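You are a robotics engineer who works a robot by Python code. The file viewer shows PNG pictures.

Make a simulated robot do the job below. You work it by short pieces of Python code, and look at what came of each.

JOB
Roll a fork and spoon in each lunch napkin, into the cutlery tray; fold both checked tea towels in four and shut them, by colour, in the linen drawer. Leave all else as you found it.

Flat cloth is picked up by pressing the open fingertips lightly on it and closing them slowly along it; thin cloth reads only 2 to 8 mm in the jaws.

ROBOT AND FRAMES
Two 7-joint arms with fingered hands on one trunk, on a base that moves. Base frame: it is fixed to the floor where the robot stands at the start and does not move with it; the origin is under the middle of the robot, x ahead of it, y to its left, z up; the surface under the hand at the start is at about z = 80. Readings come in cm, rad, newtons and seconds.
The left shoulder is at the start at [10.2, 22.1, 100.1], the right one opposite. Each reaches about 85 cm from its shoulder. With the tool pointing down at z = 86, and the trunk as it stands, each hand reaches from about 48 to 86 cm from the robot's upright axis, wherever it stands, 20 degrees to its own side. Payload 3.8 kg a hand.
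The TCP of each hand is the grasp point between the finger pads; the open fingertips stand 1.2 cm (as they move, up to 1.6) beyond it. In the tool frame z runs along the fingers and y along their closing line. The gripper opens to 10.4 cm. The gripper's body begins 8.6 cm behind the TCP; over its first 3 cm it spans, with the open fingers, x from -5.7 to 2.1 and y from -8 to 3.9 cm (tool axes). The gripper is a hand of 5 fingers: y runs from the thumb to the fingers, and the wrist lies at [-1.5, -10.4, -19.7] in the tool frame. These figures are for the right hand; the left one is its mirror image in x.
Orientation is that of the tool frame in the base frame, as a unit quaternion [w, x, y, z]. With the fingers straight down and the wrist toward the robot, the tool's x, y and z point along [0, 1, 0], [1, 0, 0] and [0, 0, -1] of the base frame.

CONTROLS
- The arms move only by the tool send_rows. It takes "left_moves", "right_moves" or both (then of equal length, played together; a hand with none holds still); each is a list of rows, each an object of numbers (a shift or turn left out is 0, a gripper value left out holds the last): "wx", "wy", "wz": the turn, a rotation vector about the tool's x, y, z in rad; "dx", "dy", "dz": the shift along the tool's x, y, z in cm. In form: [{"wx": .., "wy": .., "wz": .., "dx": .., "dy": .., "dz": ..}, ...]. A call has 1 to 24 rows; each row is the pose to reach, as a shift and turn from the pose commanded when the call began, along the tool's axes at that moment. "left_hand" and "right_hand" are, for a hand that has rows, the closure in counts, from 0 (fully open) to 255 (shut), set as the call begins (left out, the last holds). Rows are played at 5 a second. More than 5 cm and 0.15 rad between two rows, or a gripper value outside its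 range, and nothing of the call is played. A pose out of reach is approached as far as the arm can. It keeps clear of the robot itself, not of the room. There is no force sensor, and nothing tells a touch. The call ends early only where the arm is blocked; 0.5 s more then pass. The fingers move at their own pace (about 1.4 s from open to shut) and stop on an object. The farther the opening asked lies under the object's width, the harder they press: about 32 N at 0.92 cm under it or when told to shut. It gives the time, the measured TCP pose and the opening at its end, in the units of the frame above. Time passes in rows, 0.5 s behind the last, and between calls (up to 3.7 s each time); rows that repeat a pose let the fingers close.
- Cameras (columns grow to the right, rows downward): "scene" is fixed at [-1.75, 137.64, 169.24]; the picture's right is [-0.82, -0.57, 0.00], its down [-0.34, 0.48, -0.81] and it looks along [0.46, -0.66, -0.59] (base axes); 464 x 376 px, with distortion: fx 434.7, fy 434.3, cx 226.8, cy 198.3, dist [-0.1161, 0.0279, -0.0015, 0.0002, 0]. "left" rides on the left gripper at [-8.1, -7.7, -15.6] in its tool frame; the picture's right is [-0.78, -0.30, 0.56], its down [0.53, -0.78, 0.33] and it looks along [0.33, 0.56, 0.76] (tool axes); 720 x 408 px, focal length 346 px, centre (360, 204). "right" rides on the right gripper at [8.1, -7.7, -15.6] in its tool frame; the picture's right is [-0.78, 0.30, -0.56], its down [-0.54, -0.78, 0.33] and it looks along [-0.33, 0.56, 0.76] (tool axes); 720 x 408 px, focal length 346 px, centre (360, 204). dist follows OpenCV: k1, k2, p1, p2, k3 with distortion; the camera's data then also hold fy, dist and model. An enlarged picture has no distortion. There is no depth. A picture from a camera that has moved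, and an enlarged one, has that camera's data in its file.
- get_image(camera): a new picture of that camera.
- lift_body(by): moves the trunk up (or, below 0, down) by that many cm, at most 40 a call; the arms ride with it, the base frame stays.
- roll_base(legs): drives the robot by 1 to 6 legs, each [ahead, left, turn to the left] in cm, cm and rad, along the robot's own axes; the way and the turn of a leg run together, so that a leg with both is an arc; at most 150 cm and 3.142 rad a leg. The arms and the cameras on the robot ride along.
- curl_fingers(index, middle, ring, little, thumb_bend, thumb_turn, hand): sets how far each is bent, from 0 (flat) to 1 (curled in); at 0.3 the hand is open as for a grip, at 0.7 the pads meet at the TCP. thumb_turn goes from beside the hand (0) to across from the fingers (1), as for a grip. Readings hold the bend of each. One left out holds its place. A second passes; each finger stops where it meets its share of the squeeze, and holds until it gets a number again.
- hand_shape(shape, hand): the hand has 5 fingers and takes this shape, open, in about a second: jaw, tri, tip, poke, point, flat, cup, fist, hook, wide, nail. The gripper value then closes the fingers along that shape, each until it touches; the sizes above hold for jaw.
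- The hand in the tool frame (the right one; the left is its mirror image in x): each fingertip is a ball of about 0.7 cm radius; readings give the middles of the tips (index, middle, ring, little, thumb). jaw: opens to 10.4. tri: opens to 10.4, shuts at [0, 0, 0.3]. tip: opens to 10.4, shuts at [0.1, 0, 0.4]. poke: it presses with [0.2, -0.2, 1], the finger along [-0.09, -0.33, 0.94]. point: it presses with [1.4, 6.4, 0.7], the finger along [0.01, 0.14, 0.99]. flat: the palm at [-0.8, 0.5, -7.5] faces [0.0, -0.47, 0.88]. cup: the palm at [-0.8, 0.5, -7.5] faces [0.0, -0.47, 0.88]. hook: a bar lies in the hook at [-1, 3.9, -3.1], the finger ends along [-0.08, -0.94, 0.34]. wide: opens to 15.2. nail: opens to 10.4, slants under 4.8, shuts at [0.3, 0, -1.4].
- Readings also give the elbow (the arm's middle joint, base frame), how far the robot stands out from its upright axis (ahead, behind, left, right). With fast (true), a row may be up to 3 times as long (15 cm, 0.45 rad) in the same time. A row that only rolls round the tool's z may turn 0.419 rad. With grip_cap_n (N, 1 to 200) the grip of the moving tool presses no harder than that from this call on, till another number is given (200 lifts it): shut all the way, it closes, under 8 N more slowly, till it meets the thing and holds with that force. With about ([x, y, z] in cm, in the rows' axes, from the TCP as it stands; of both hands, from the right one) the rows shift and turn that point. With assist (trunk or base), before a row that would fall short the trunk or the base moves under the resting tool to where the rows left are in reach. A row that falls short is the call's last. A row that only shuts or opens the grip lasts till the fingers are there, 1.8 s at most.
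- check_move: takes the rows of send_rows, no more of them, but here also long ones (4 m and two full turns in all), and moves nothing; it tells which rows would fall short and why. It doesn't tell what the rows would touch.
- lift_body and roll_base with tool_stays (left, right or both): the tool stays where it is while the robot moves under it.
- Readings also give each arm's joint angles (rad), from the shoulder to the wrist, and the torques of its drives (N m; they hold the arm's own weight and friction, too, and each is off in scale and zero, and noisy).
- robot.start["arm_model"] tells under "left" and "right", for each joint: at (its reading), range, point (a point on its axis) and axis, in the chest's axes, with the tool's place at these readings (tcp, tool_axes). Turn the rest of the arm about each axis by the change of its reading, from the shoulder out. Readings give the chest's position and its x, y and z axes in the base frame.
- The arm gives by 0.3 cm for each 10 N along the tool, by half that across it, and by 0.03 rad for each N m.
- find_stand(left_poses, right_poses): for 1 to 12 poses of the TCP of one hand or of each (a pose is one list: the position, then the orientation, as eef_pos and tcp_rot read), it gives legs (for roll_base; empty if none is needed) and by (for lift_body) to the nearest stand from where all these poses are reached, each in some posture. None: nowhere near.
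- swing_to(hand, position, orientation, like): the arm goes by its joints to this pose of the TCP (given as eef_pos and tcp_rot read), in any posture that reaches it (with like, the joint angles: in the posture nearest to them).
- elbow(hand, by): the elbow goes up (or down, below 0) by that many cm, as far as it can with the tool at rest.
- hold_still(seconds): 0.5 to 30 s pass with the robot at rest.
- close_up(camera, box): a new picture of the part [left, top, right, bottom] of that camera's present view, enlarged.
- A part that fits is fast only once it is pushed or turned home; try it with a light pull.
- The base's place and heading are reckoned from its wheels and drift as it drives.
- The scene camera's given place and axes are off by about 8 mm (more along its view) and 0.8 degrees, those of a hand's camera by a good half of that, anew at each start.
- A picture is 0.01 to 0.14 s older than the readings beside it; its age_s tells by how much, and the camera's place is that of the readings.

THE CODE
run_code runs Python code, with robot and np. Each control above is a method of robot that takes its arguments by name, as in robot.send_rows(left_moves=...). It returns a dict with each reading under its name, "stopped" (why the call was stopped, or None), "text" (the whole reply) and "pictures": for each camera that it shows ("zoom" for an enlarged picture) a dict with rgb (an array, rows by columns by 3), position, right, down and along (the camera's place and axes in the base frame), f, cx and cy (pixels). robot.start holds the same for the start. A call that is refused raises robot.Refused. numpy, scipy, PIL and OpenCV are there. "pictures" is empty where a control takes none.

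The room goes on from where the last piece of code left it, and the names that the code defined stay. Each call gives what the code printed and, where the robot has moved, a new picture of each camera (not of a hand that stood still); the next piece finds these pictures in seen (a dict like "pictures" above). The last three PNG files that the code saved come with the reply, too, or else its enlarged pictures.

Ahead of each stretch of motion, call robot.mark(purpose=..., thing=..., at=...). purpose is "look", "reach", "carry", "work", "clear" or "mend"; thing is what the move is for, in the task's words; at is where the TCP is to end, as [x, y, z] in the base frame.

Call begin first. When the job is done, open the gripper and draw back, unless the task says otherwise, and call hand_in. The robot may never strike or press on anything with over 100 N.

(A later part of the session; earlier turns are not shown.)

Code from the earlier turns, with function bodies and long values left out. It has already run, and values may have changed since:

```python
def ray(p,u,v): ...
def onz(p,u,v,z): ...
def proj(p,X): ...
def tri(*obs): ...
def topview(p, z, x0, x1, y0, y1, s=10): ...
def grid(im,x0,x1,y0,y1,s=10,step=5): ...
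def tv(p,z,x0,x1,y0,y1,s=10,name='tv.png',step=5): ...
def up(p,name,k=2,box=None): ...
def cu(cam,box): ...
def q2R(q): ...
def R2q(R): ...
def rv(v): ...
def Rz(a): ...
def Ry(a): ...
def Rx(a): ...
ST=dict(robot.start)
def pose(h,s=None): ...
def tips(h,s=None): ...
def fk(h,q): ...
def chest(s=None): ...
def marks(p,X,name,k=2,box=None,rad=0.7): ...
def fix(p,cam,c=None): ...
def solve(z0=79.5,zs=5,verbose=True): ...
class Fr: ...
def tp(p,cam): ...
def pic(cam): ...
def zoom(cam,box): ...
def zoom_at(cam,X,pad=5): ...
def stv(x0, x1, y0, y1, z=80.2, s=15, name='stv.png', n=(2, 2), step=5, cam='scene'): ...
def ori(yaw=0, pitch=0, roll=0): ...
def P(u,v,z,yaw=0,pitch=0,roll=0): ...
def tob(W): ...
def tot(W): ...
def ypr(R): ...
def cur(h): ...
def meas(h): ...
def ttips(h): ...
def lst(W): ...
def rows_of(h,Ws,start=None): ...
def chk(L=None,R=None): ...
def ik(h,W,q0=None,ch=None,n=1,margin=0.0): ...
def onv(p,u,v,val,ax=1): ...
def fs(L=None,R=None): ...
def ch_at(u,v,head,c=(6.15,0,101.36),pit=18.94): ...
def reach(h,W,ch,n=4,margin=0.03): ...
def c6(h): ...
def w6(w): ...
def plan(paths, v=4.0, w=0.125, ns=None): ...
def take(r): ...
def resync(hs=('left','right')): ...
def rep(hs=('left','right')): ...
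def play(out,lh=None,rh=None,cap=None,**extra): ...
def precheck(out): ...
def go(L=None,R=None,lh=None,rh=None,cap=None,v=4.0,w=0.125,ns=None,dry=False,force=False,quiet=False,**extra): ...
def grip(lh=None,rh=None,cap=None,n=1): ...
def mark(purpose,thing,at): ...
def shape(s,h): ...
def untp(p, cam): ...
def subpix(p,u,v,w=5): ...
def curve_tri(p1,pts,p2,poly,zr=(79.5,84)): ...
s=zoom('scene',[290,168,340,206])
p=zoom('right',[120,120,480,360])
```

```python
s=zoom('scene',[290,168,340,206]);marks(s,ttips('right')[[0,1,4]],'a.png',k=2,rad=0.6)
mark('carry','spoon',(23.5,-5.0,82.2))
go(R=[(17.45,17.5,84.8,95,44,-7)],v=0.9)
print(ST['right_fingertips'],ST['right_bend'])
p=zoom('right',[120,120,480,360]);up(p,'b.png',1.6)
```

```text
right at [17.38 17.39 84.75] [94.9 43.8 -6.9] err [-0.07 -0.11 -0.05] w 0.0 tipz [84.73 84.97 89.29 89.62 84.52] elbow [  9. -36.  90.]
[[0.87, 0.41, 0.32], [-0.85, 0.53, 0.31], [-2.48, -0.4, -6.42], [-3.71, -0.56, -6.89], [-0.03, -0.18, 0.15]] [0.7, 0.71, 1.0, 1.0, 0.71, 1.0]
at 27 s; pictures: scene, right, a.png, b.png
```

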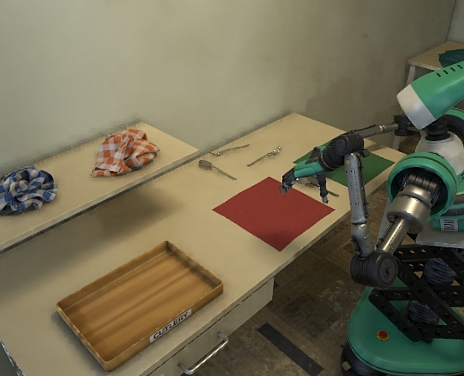

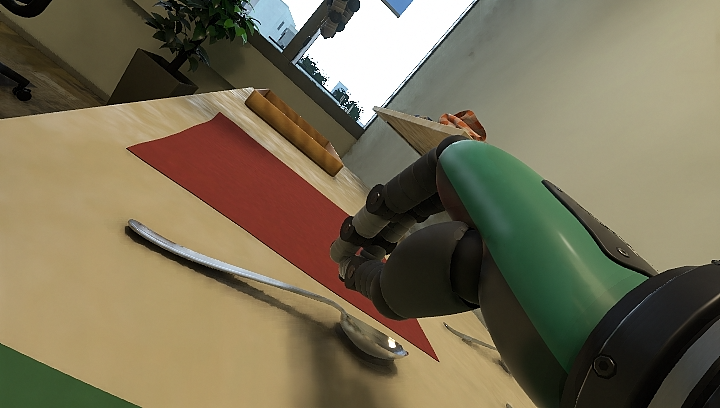

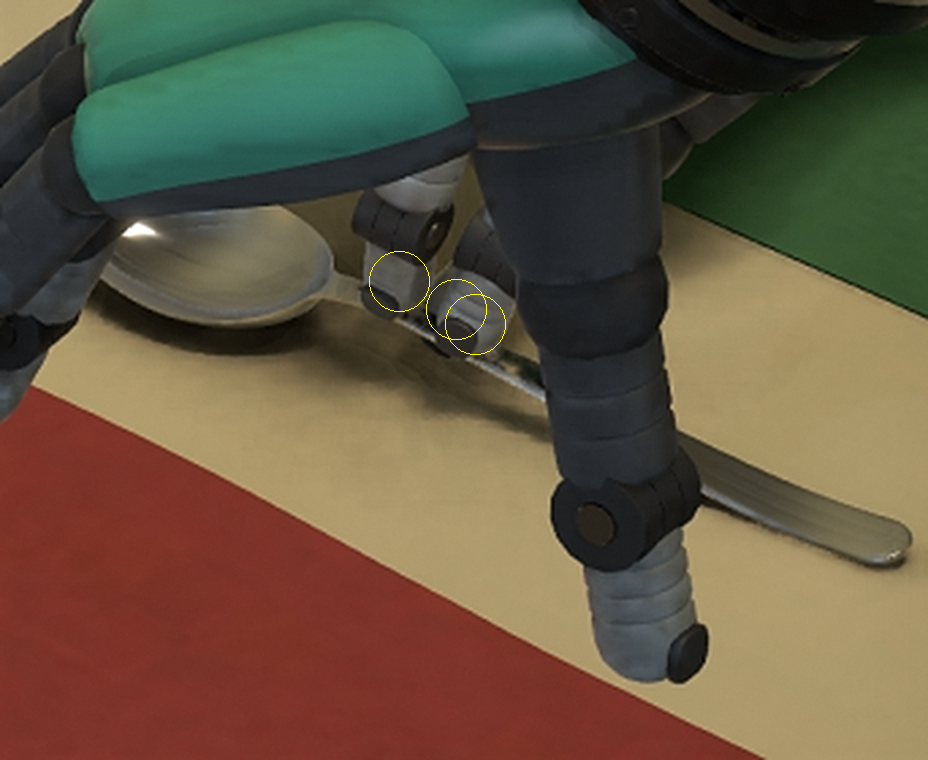

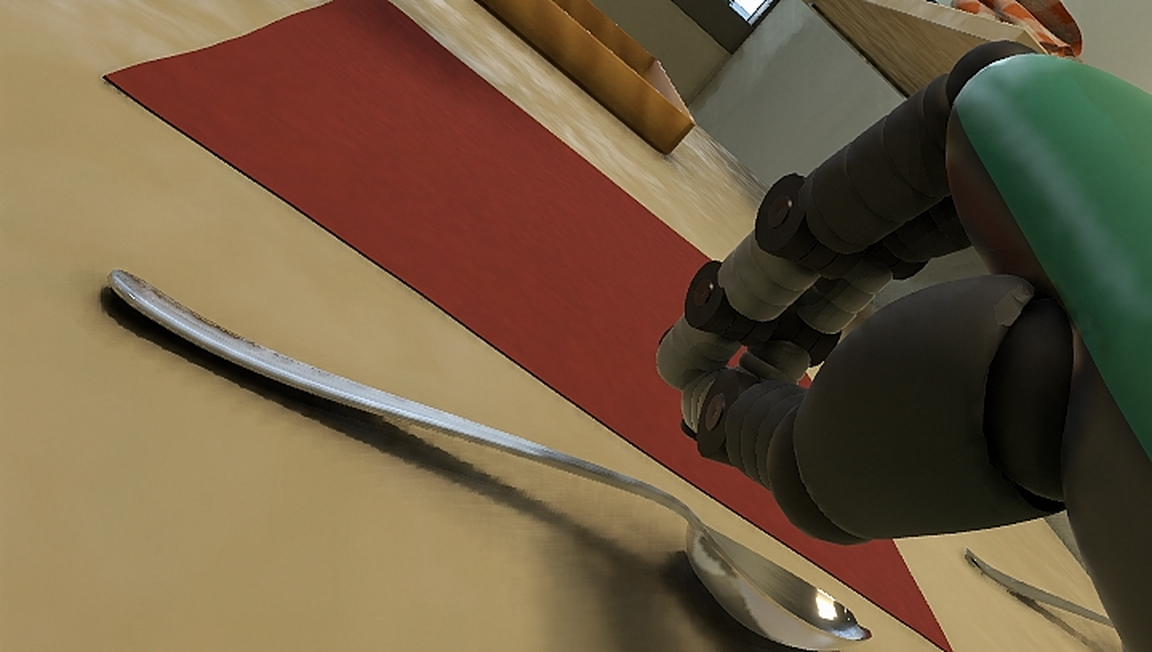

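```python
p=zoom('right',[110,190,430,380]);up(p,'a.png',1.6)
s=zoom('scene',[290,168,340,206]);up(s,'b.png',2)
```

```text
at 27 s; pictures: a.png, b.png
```

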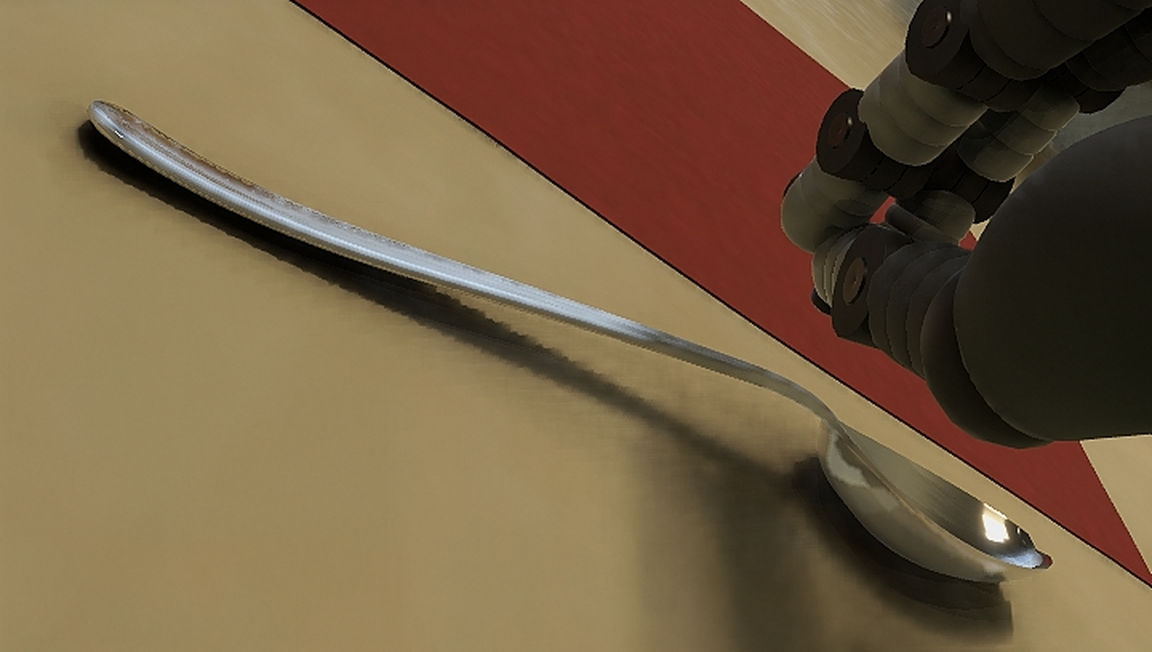

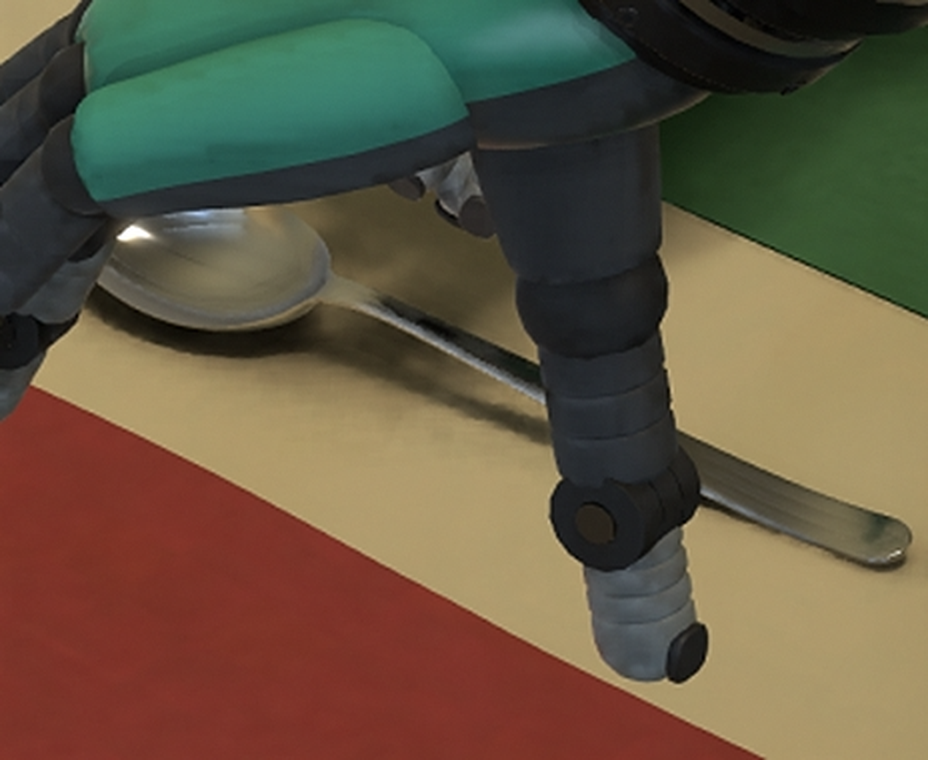

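```python
e,_=tri((p,105/1.6,113/1.6),(s,900/2,543/2));j,_2=tri((p,832/1.6,420/1.6),(s,330/2,288/2));print(e,_,j,_2)
d=(j-e);d[2]=0;d/=np.linalg.norm(d);print(np.degrees(np.arctan2(d[1],d[0])))
n=np.array([-d[1],d[0],0]);o,r_=ray(p,1051/1.6,562/1.6);t=o+r_*((j-o)@n)/(r_@n);print('tip',t)
print('left rim',[onz(s,u/2,v/2,81.1) for u,v in [(290,320),(220,331),(150,316)]])
print('bowl centre',j+d*3.0)
```

```text
[ 7.29 16.79 80.48] [0.08, 0.08] [19.68 18.56 81.67] [0.1, 0.1]
8.11174340269923
tip [26.56 19.54 81.32]
left rim [array([19.89, 19.44, 81.1 ]), array([20.65, 20.75, 81.1 ]), array([21.99, 21.29, 81.1 ])]
bowl centre [22.65 18.98 81.67]
at 27 s; pictures: none, as the robot has not moved
```

```python
mark('mend','spoon',(22.5,19.0,81.3))
go(R=[(22.5,19.05,83.6,98,0,0)],rh=112)
print(ST['right_fingertips'],ST['right_bend'])
p=zoom('right',[200,150,500,400]);up(p,'a.png',1.6)
```

```text
right at [22.53 18.79 83.64] [97.9 -0.2 -0.1] err [ 0.03 -0.26  0.04] w 5.7 tipz [83.25 83.24 89.17 89.88 83.39] elbow [ 16. -23. 102.]
[[1.0, 3.56, 0.37], [-0.8, 3.56, 0.39], [-2.53, -0.63, -5.52], [-3.67, -0.7, -6.23], [-0.03, -3.74, 0.26]] [0.47, 0.48, 0.95, 0.96, 0.5, 1.0]
at 29 s; pictures: scene, right, a.png
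```

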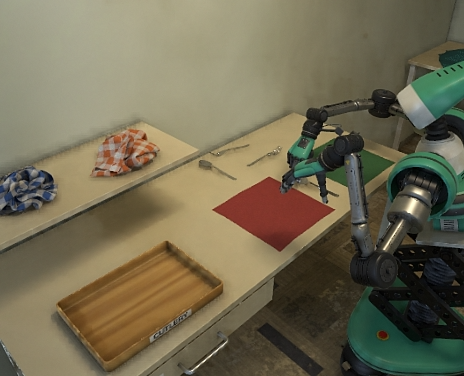

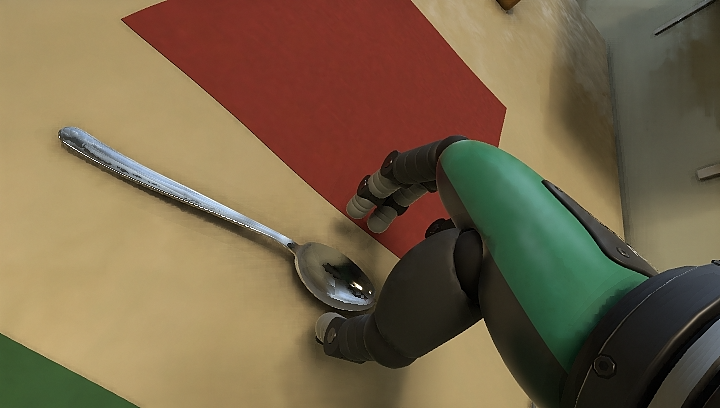

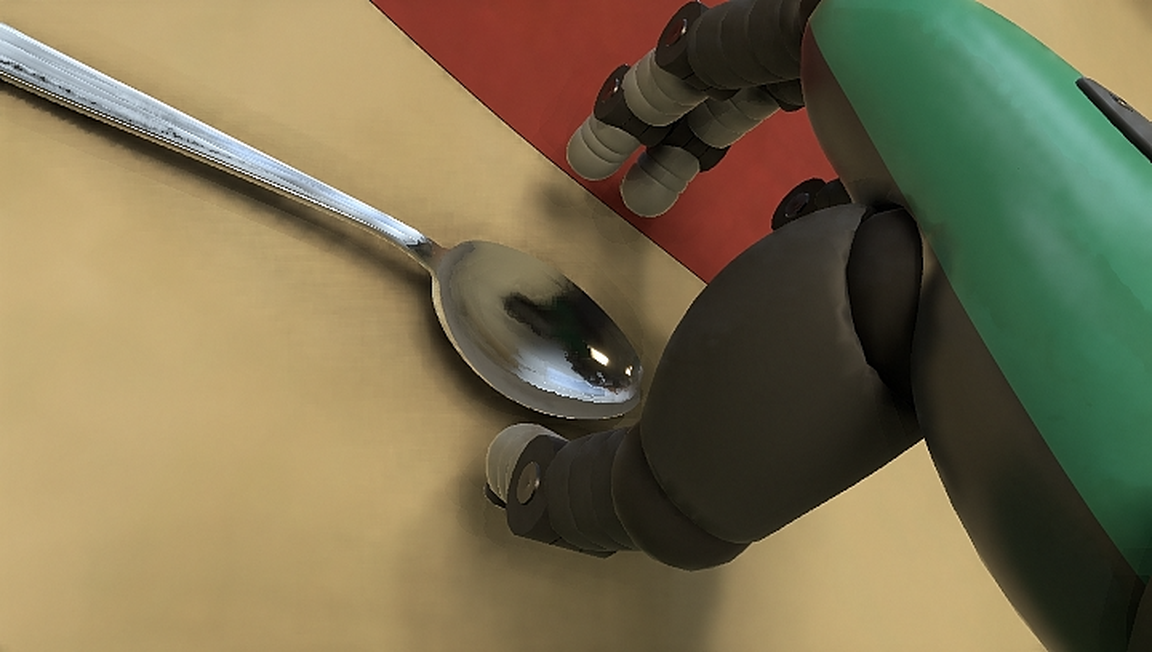

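```python
print([onz(p,u/1.6,v/1.6,z) for u,v,z in [(437,255,81.6),(480,385,81.8),(575,285,81.05),(640,395,81.3)]])
go(R=[(22.6,19.1,81.15,98,0,0)],v=1.0)
grip(rh=255,cap=6)
print(ST['right_fingertips'],ST['right_bend'])
p=zoom('right',[40,100,480,380]);up(p,'a.png',1.6)
```

```text
[array([19.54, 18.61, 81.6 ]), array([21.83, 16.73, 81.8 ]), array([23.02, 20.51, 81.05]), array([25.79, 19.1 , 81.3 ])]
right at [22.63 18.96 81.19] [97.9 -0.1 -0.2] err [ 0.03 -0.14  0.04] w 5.71 tipz [80.81 80.74 86.72 87.44 80.94] elbow [ 16. -22. 101.]
right at [22.63 18.99 81.2 ] [97.9 -0.1 -0.1] err [ 0.03 -0.11  0.05] w 4.05 tipz [80.77 80.8  86.73 87.44 80.89] elbow [ 16. -22. 101.]
[[0.92, 2.86, 0.42], [-0.92, 2.56, 0.4], [-2.53, -0.63, -5.52], [-3.67, -0.7, -6.23], [0.01, -2.89, 0.32]] [0.54, 0.56, 0.95, 0.96, 0.53, 1.0]
at 31 s; pictures: scene, right, a.png
```

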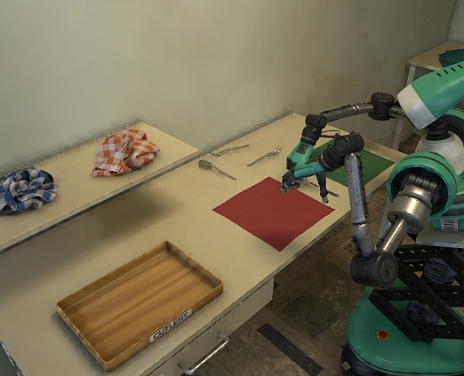

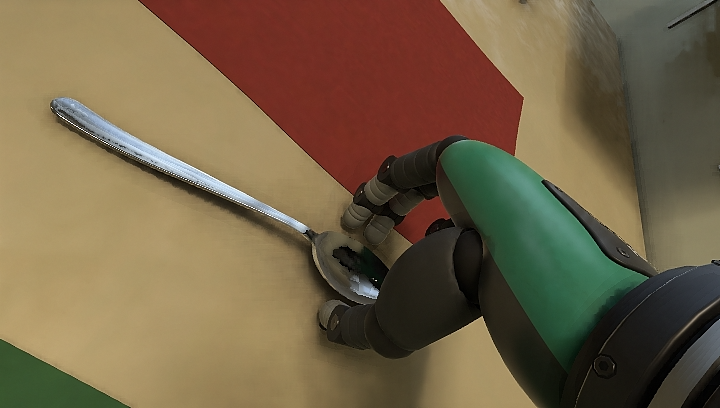

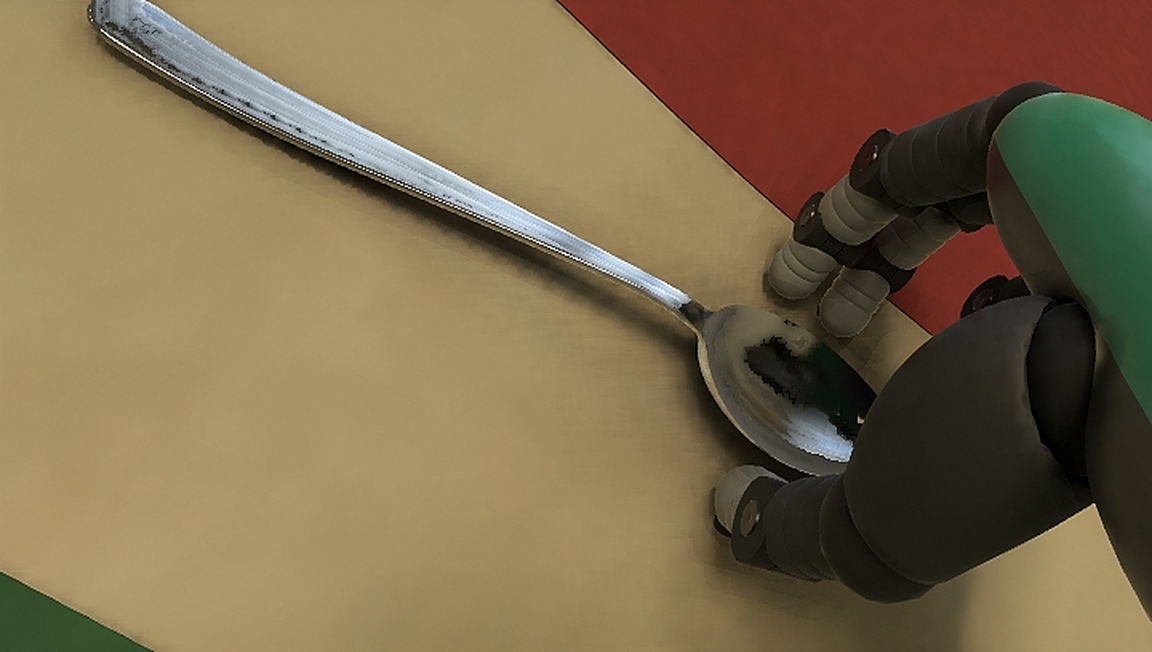

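```python
r=robot.get_image(camera='right');print(r['text'])
p=zoom('right',[240,160,460,370]);up(p,'a.png',1.6)
```

```text
taken
at 31 s; pictures: a.png
```

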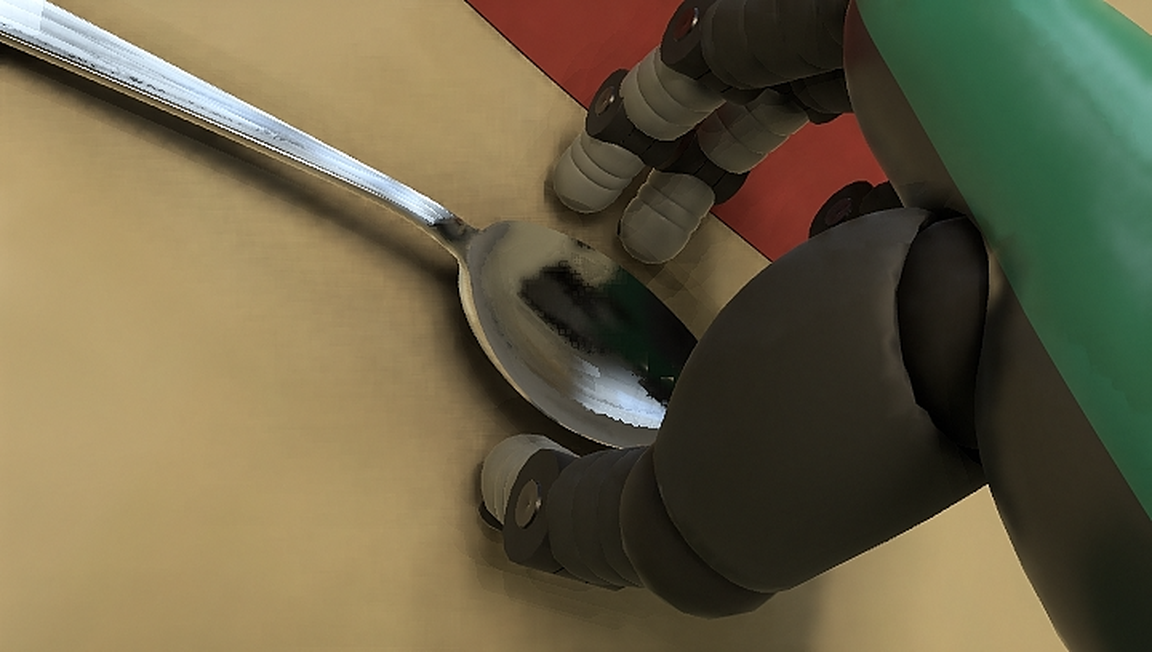

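```python
go(R=[(22.6,19.05,81.4,98,0,0)],rh=255,cap=9,ns=[3])
print(ST['right_fingertips'],ST['right_bend'],ST['t'])
p=zoom('right',[40,100,480,380]);up(p,'a.png',1.6)
```

```text
right at [22.67 18.92 81.27] [97.9 -0.2 -0.1] err [ 0.07 -0.13 -0.13] w 2.22 tipz [80.97 80.97 87.02 87.64 81.14] elbow [ 16. -22. 101.]
[[0.85, 1.2, 0.29], [-0.9, 1.38, 0.3], [-2.44, -0.75, -5.74], [-3.57, -0.9, -6.36], [0.17, -1.26, 0.13]] [0.67, 0.66, 0.97, 0.98, 0.62, 1.0] 31.9
at 32 s; pictures: scene, right, a.png
```

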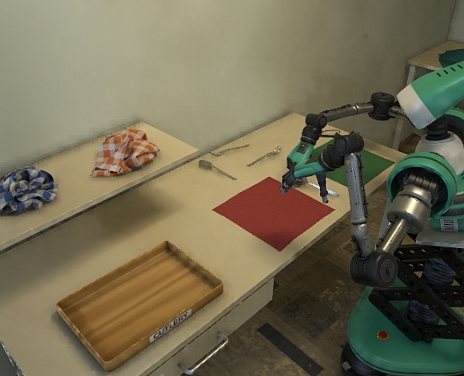

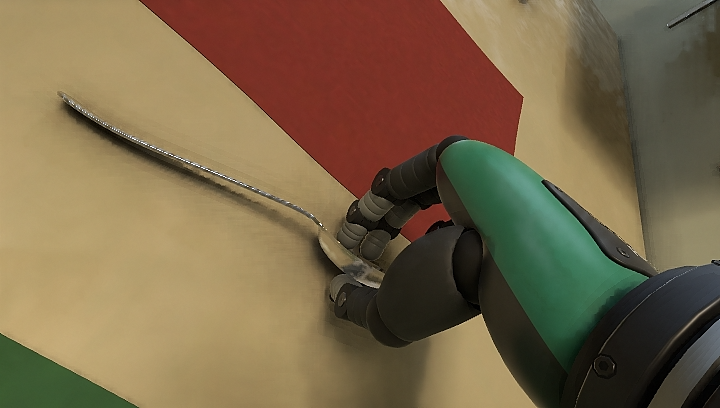

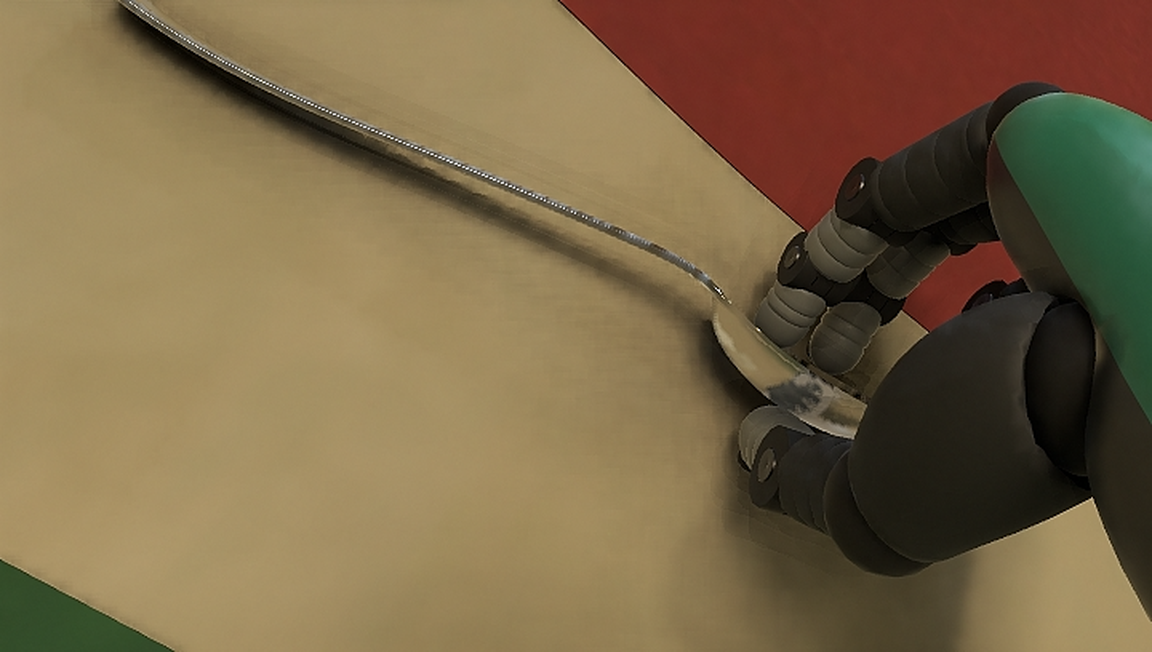

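```python
mark('carry','spoon',(23.5,-10.5,82.2))
go(R=[(22.6,19.05,84.2,98,0,0)],v=0.8)
print(ST['right_fingertips'],ST['right_bend'],ST['t'])
p=zoom('right',[40,60,480,380]);up(p,'a.png',1.6)
s=zoom('scene',[280,165,340,210]);up(s,'b.png',2)
```

```text
right at [22.55 18.92 84.11] [97.9 -0.2 -0.1] err [-0.05 -0.13 -0.09] w 1.04 tipz [83.73 83.9  90.65 91.11 84.02] elbow [ 16. -22. 102.]
[[0.98, 0.79, 0.37], [-0.82, 0.76, 0.21], [-2.53, -0.45, -6.53], [-3.76, -0.57, -6.99], [0.12, -0.79, 0.09]] [0.7, 0.7, 1.0, 1.0, 0.66, 1.0] 33.2
at 33 s; pictures: scene, right, a.png, b.png
```

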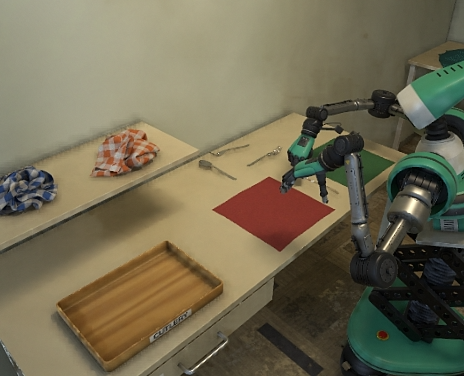

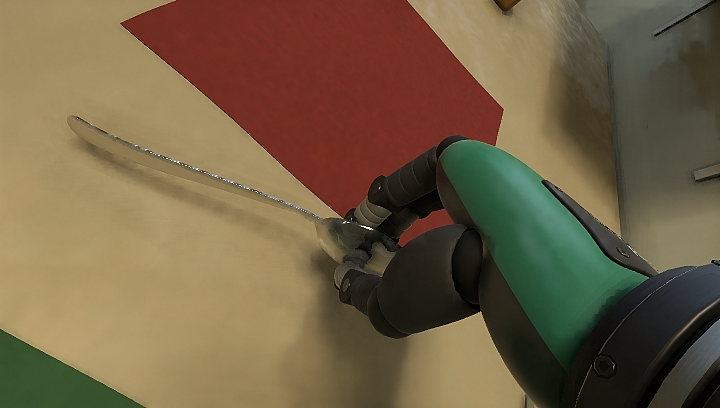

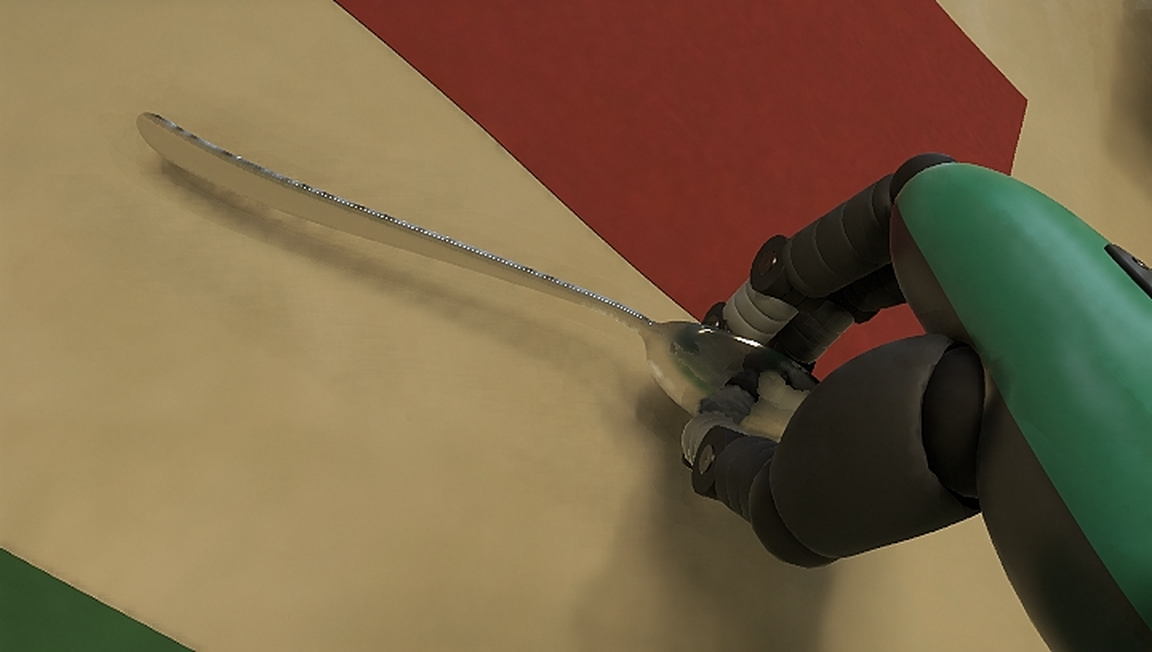

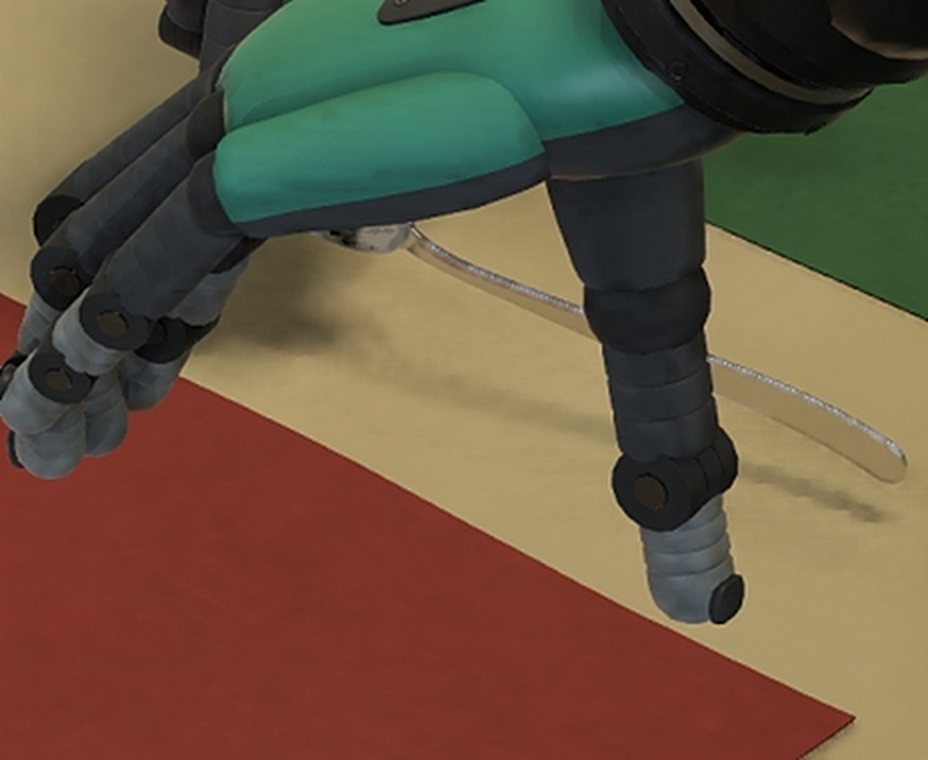

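```python
e,res=tri((p,145/1.6,122/1.6),(s,900/2,470/2));j,r2=tri((p,648/1.6,325/1.6),(s,412/2,235/2));print(e,res,j,r2)
pm,Rm=meas('right');eT=Rm.T@(e-pm);jT=Rm.T@(j-pm);print(eT,jT)
best=min((abs((ori(y,12,0)@(eT-jT))[0]),y) for y in np.arange(-20,20,.5));print(best)
yw=best[1]
print(ori(yw,12,0)@eT,ori(yw,12,0)@jT)
go(R=[(23,15,86.5,85,0,3),(25,-8,86.8,yw+10,10,6),(25,-11.2,83.3,yw,12,4)],dry=True)
```

```text
[ 7.42 16.9  81.52] [0.02, 0.02] [19.44 19.77 83.9 ] [0.06, 0.06]
[15.27  0.1   2.56] [2.96 1.27 0.2 ]
(np.float64(0.01147270927468402), np.float64(-3.0))
[ 1.42 15.21 -2.48] [1.44 2.89 0.07]
15 rows every row is in reach
right fingertips at the last pose, as now bent (base frame): [[50.5, -20.3, 83.3], [50.1, -22.1, 83.2], [47.0, -23.5, 89.5], [46.5, -24.6, 89.8], [48.8, -20.7, 83.1]]
at 33 s; pictures: scene
```

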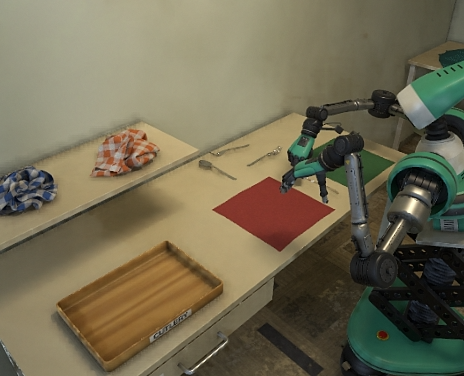

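```python
mark('carry','spoon',(24.4,-11.2,81.8))
go(R=[(23,15,86.5,85,0,3),(24.4,-8,86.8,yw+10,10,6),(24.4,-11.2,83.3,yw,12,6)])
print(ST['right_fingertips'],ST['right_bend'],ST['t'])
p=zoom('right',[0,40,480,400]);up(p,'a.png',1.6)
im=stv(0,40,-25,15,s=20,n=(1,1),name='b.png')
```

```text
right hand would fall short: row 15 (row 15: joint 4 at its end (1 is at the shoulder); short by 2.8 cm and 0.087 rad; the last pose is in reach with the trunk moved by 5.0 cm; with assist the robot looks for a place from which the rows are in reach)
right fingertips at the last pose, as now bent (base frame): [[49.9, -20.2, 83.3], [49.5, -22.0, 83.2], [46.4, -23.6, 89.4], [45.9, -24.7, 89.6], [48.2, -20.6, 83.1]]
Traceback (most recent call last):
  File "code41", line 3, in <module>
    go(R=[(23,15,86.5,85,0,3),(24.4,-8,86.8,yw+10,10,6),(24.4,-11.2,83.3,yw,12,6)])
    ~~^^^^^^^^^^^^^^^^^^^^^^^^^^^^^^^^^^^^^^^^^^^^^^^^^^^^^^^^^^^^^^^^^^^^^^^^^^^^^
  File "code14", line 68, in go
    if 'fall short' in tx and not force: print(tx);raise Exception('would fall short')
                                                   ^^^^^^^^^^^^^^^^^^^^^^^^^^^^^^^^^^^
Exception: would fall short
at 33 s; pictures: scene
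```

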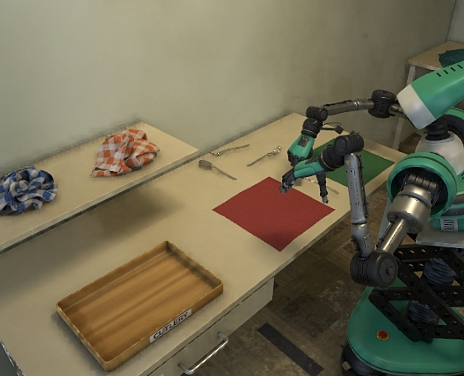

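```python
for u,pt,rl in [(24.6,6,4),(24.6,3,4),(25,6,4),(25,8,2),(24.6,0,4)]:
    out=plan({'right':[(23,15,86.5,85,0,3),(u+.5,-8,86.8,yw+10,pt-2,6),(u,-11.2,83.3,yw,pt,rl),(u,-11.2,81.6,yw,pt,rl)]})
    print(u,pt,rl,precheck(out)[:150])
```

```text
24.6 6 4 every row is in reach
right fingertips at the last pose, as now bent (base frame): [[50.1, -20.3, 81.5], [49.7, -22.0, 81.4], [47.2, -23.5, 88.0], [46
24.6 3 4 every row is in reach
right fingertips at the last pose, as now bent (base frame): [[50.1, -20.3, 81.4], [49.6, -22.0, 81.4], [47.6, -23.6, 88.0], [47
25 6 4 every row is in reach
right fingertips at the last pose, as now bent (base frame): [[50.5, -20.3, 81.5], [50.1, -22.1, 81.4], [47.6, -23.6, 88.0], [47
25 8 2 every row is in reach
right fingertips at the last pose, as now bent (base frame): [[50.5, -20.3, 81.5], [50.1, -22.1, 81.5], [47.5, -23.3, 88.0], [47
24.6 0 4 every row is in reach
right fingertips at the last pose, as now bent (base frame): [[50.1, -20.3, 81.4], [49.6, -22.0, 81.4], [47.9, -23.7, 88.0], [47
at 33 s; pictures: scene
```

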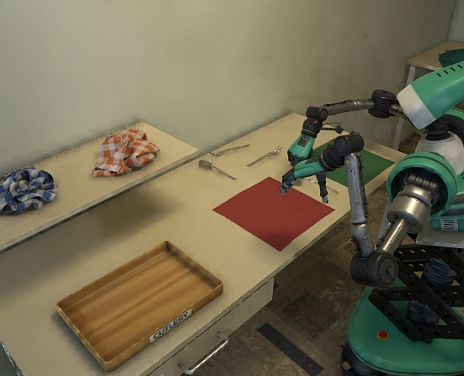

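```python
go(R=[(23,15,86.5,85,0,3),(25.3,-8,86.8,yw+10,5,6),(24.9,-11.2,83.3,yw,7,4)])
print(ST['right_fingertips'],ST['right_bend'],ST['t'])
p=zoom('right',[0,40,480,400]);up(p,'a.png',1.6)
im=stv(0,40,-25,15,s=20,n=(1,1),name='b.png')
```

```text
right at [ 24.87 -11.49  83.45] [-3.3  6.8  4.2] err [-0.03 -0.29  0.15] w 0.54 tipz [83.24 83.21 89.68 90.03 83.19] elbow [  2. -45. 102.]
[[0.92, 0.75, 0.37], [-0.86, 0.64, 0.26], [-2.53, -0.45, -6.53], [-3.76, -0.57, -6.99], [0.04, -0.85, 0.16]] [0.7, 0.7, 1.0, 1.0, 0.67, 1.0] 36.7
at 37 s; pictures: scene, right, a.png, b.png
```

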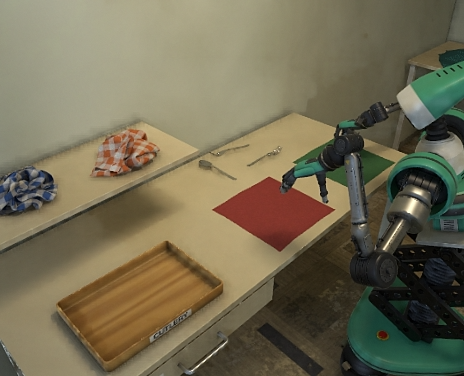

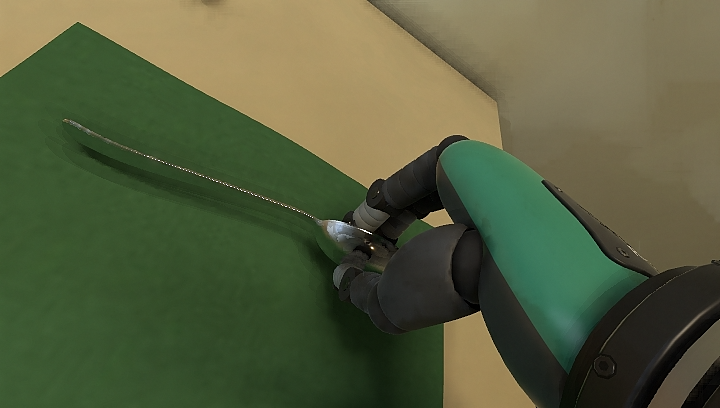

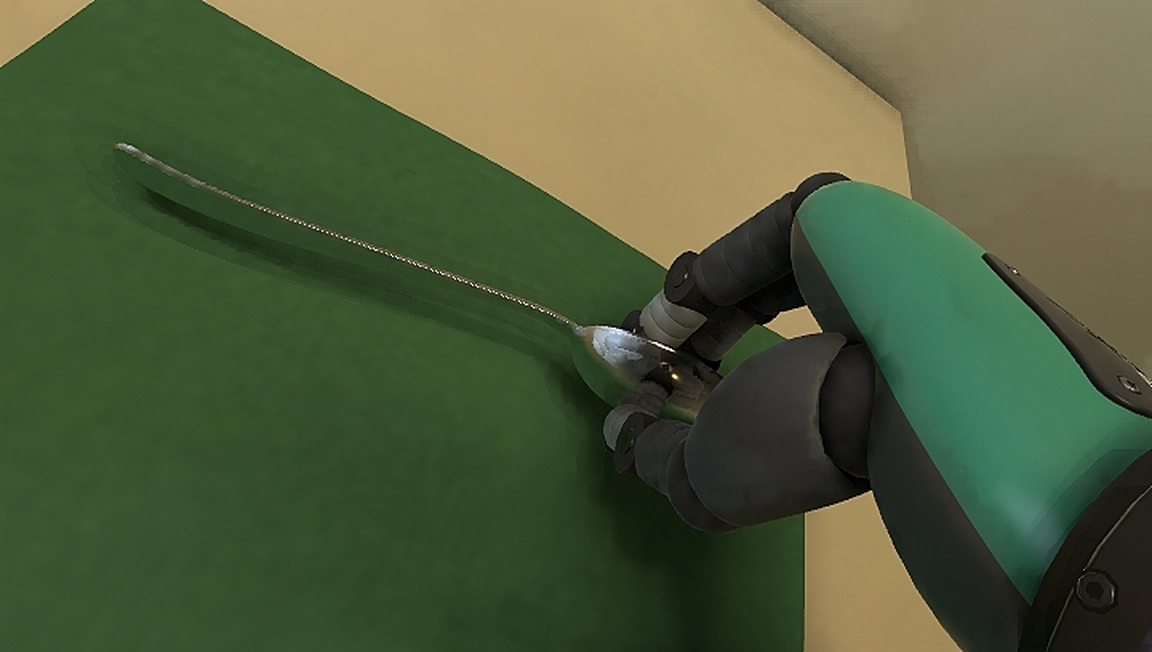

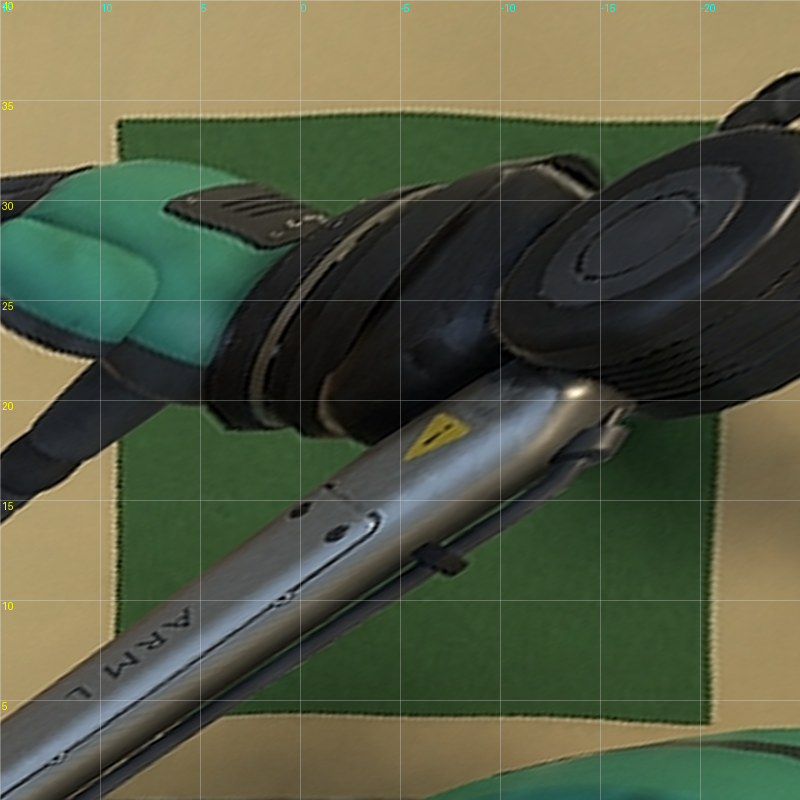

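```python
go(R=[(24.9,-11.2,82.3,yw,7,4)],v=0.7)
mark('clear','spoon',(24.9,-11.2,86))
grip(rh=85,cap=200)
mark('reach','fork',(44.1,14.5,81))
go(R=[(25.2,-11,86.5,yw,5,2)],v=2)
p=pic('right');up(p,'a.png',1.6)
tv(p,80.8,10,40,-25,15,s=22,name='b.png')
```

```text
right at [ 24.79 -11.38  82.39] [-2.9  6.5  4.1] err [-0.11 -0.18  0.09] w 0.54 tipz [82.17 82.14 88.63 88.99 82.16] elbow [  2. -45. 102.]
right at [ 24.81 -11.37  82.36] [-2.9  6.7  3.9] err [-0.09 -0.17  0.06] w 6.99 tipz [82.53 82.41 87.59 88.15 81.49] elbow [  2. -45. 102.]
right at [ 25.2  -11.05  86.58] [-2.9  5.   2.2] err [ 0.   -0.05  0.08] w 6.98 tipz [86.6  86.53 91.86 92.53 85.84] elbow [  3. -44. 103.]
at 40 s; pictures: scene, right, a.png, b.png
```

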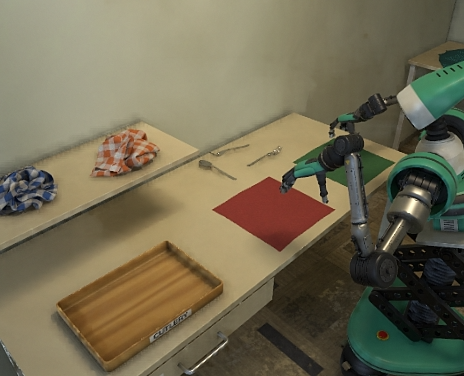

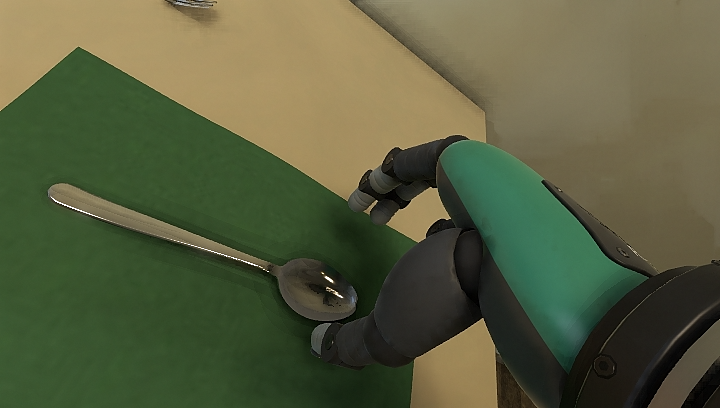

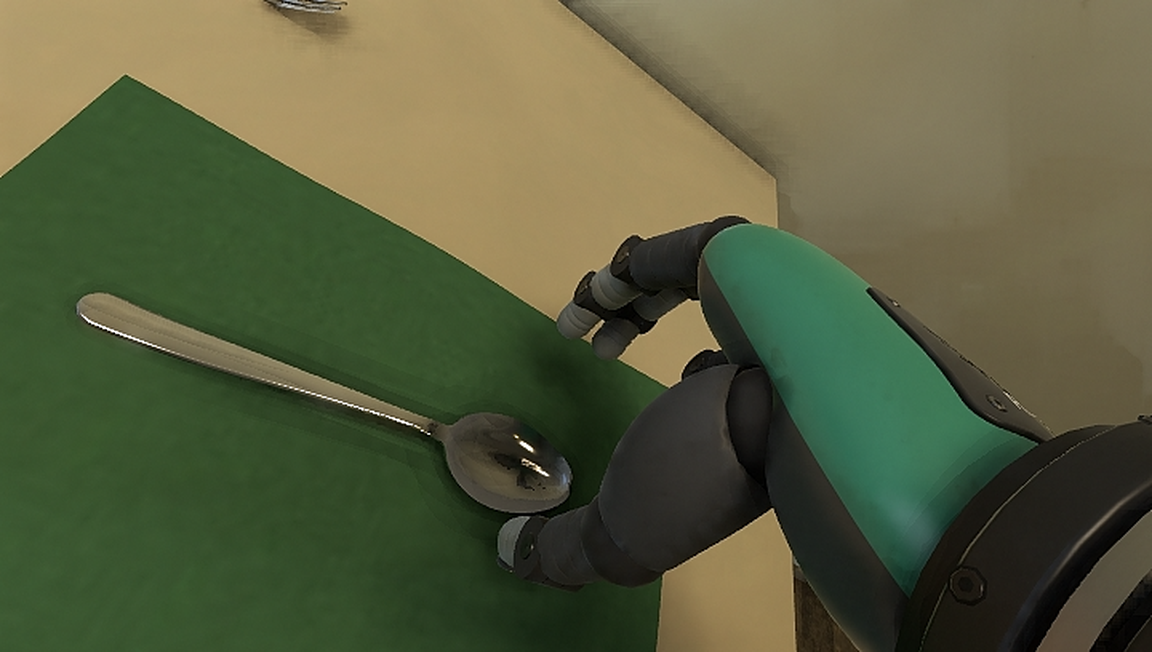

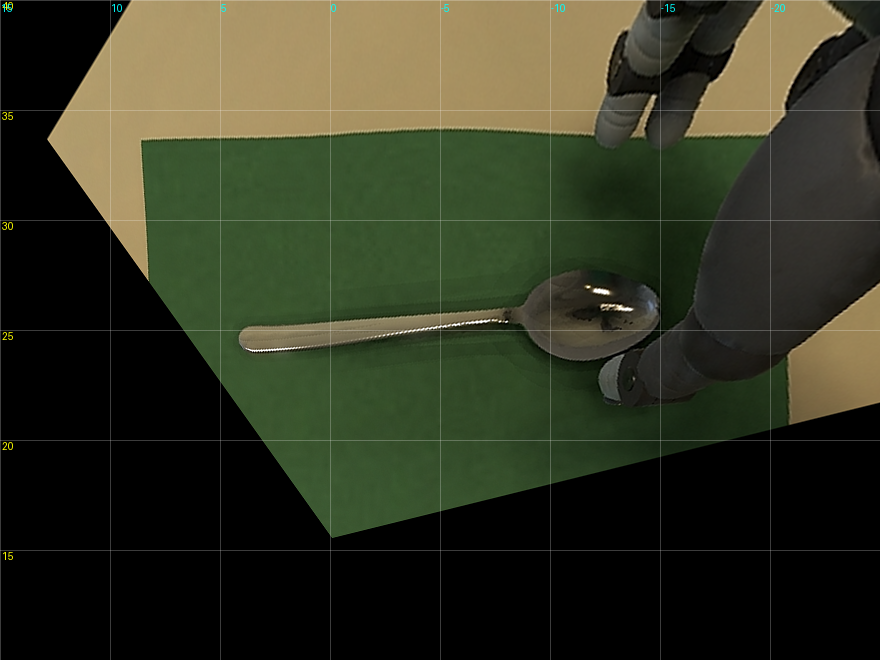

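```python
mark('reach','fork',(44.1,13.6,81.1))
go(R=[(34,2,87.5,-3,2,-2),(44.15,13.7,83.6,-3.6,0,-4)],rh=200)
p=zoom('right',[100,100,480,380]);up(p,'a.png',1.6)
s=zoom('scene',[240,138,288,176]);up(s,'b.png',2)
print(ST['right_joint angles'])
```

```text
right at [44.03 13.61 83.56] [-3.7 -0.2 -4. ] err [-0.12 -0.09 -0.04] w 2.12 tipz [82.98 83.27 89.18 90.04 83.24] elbow [ 15. -13. 104.]
[2.04, 0.047, -1.723, 0.92, 1.152, -1.332, 1.175]
at 43 s; pictures: scene, right, a.png, b.png
```

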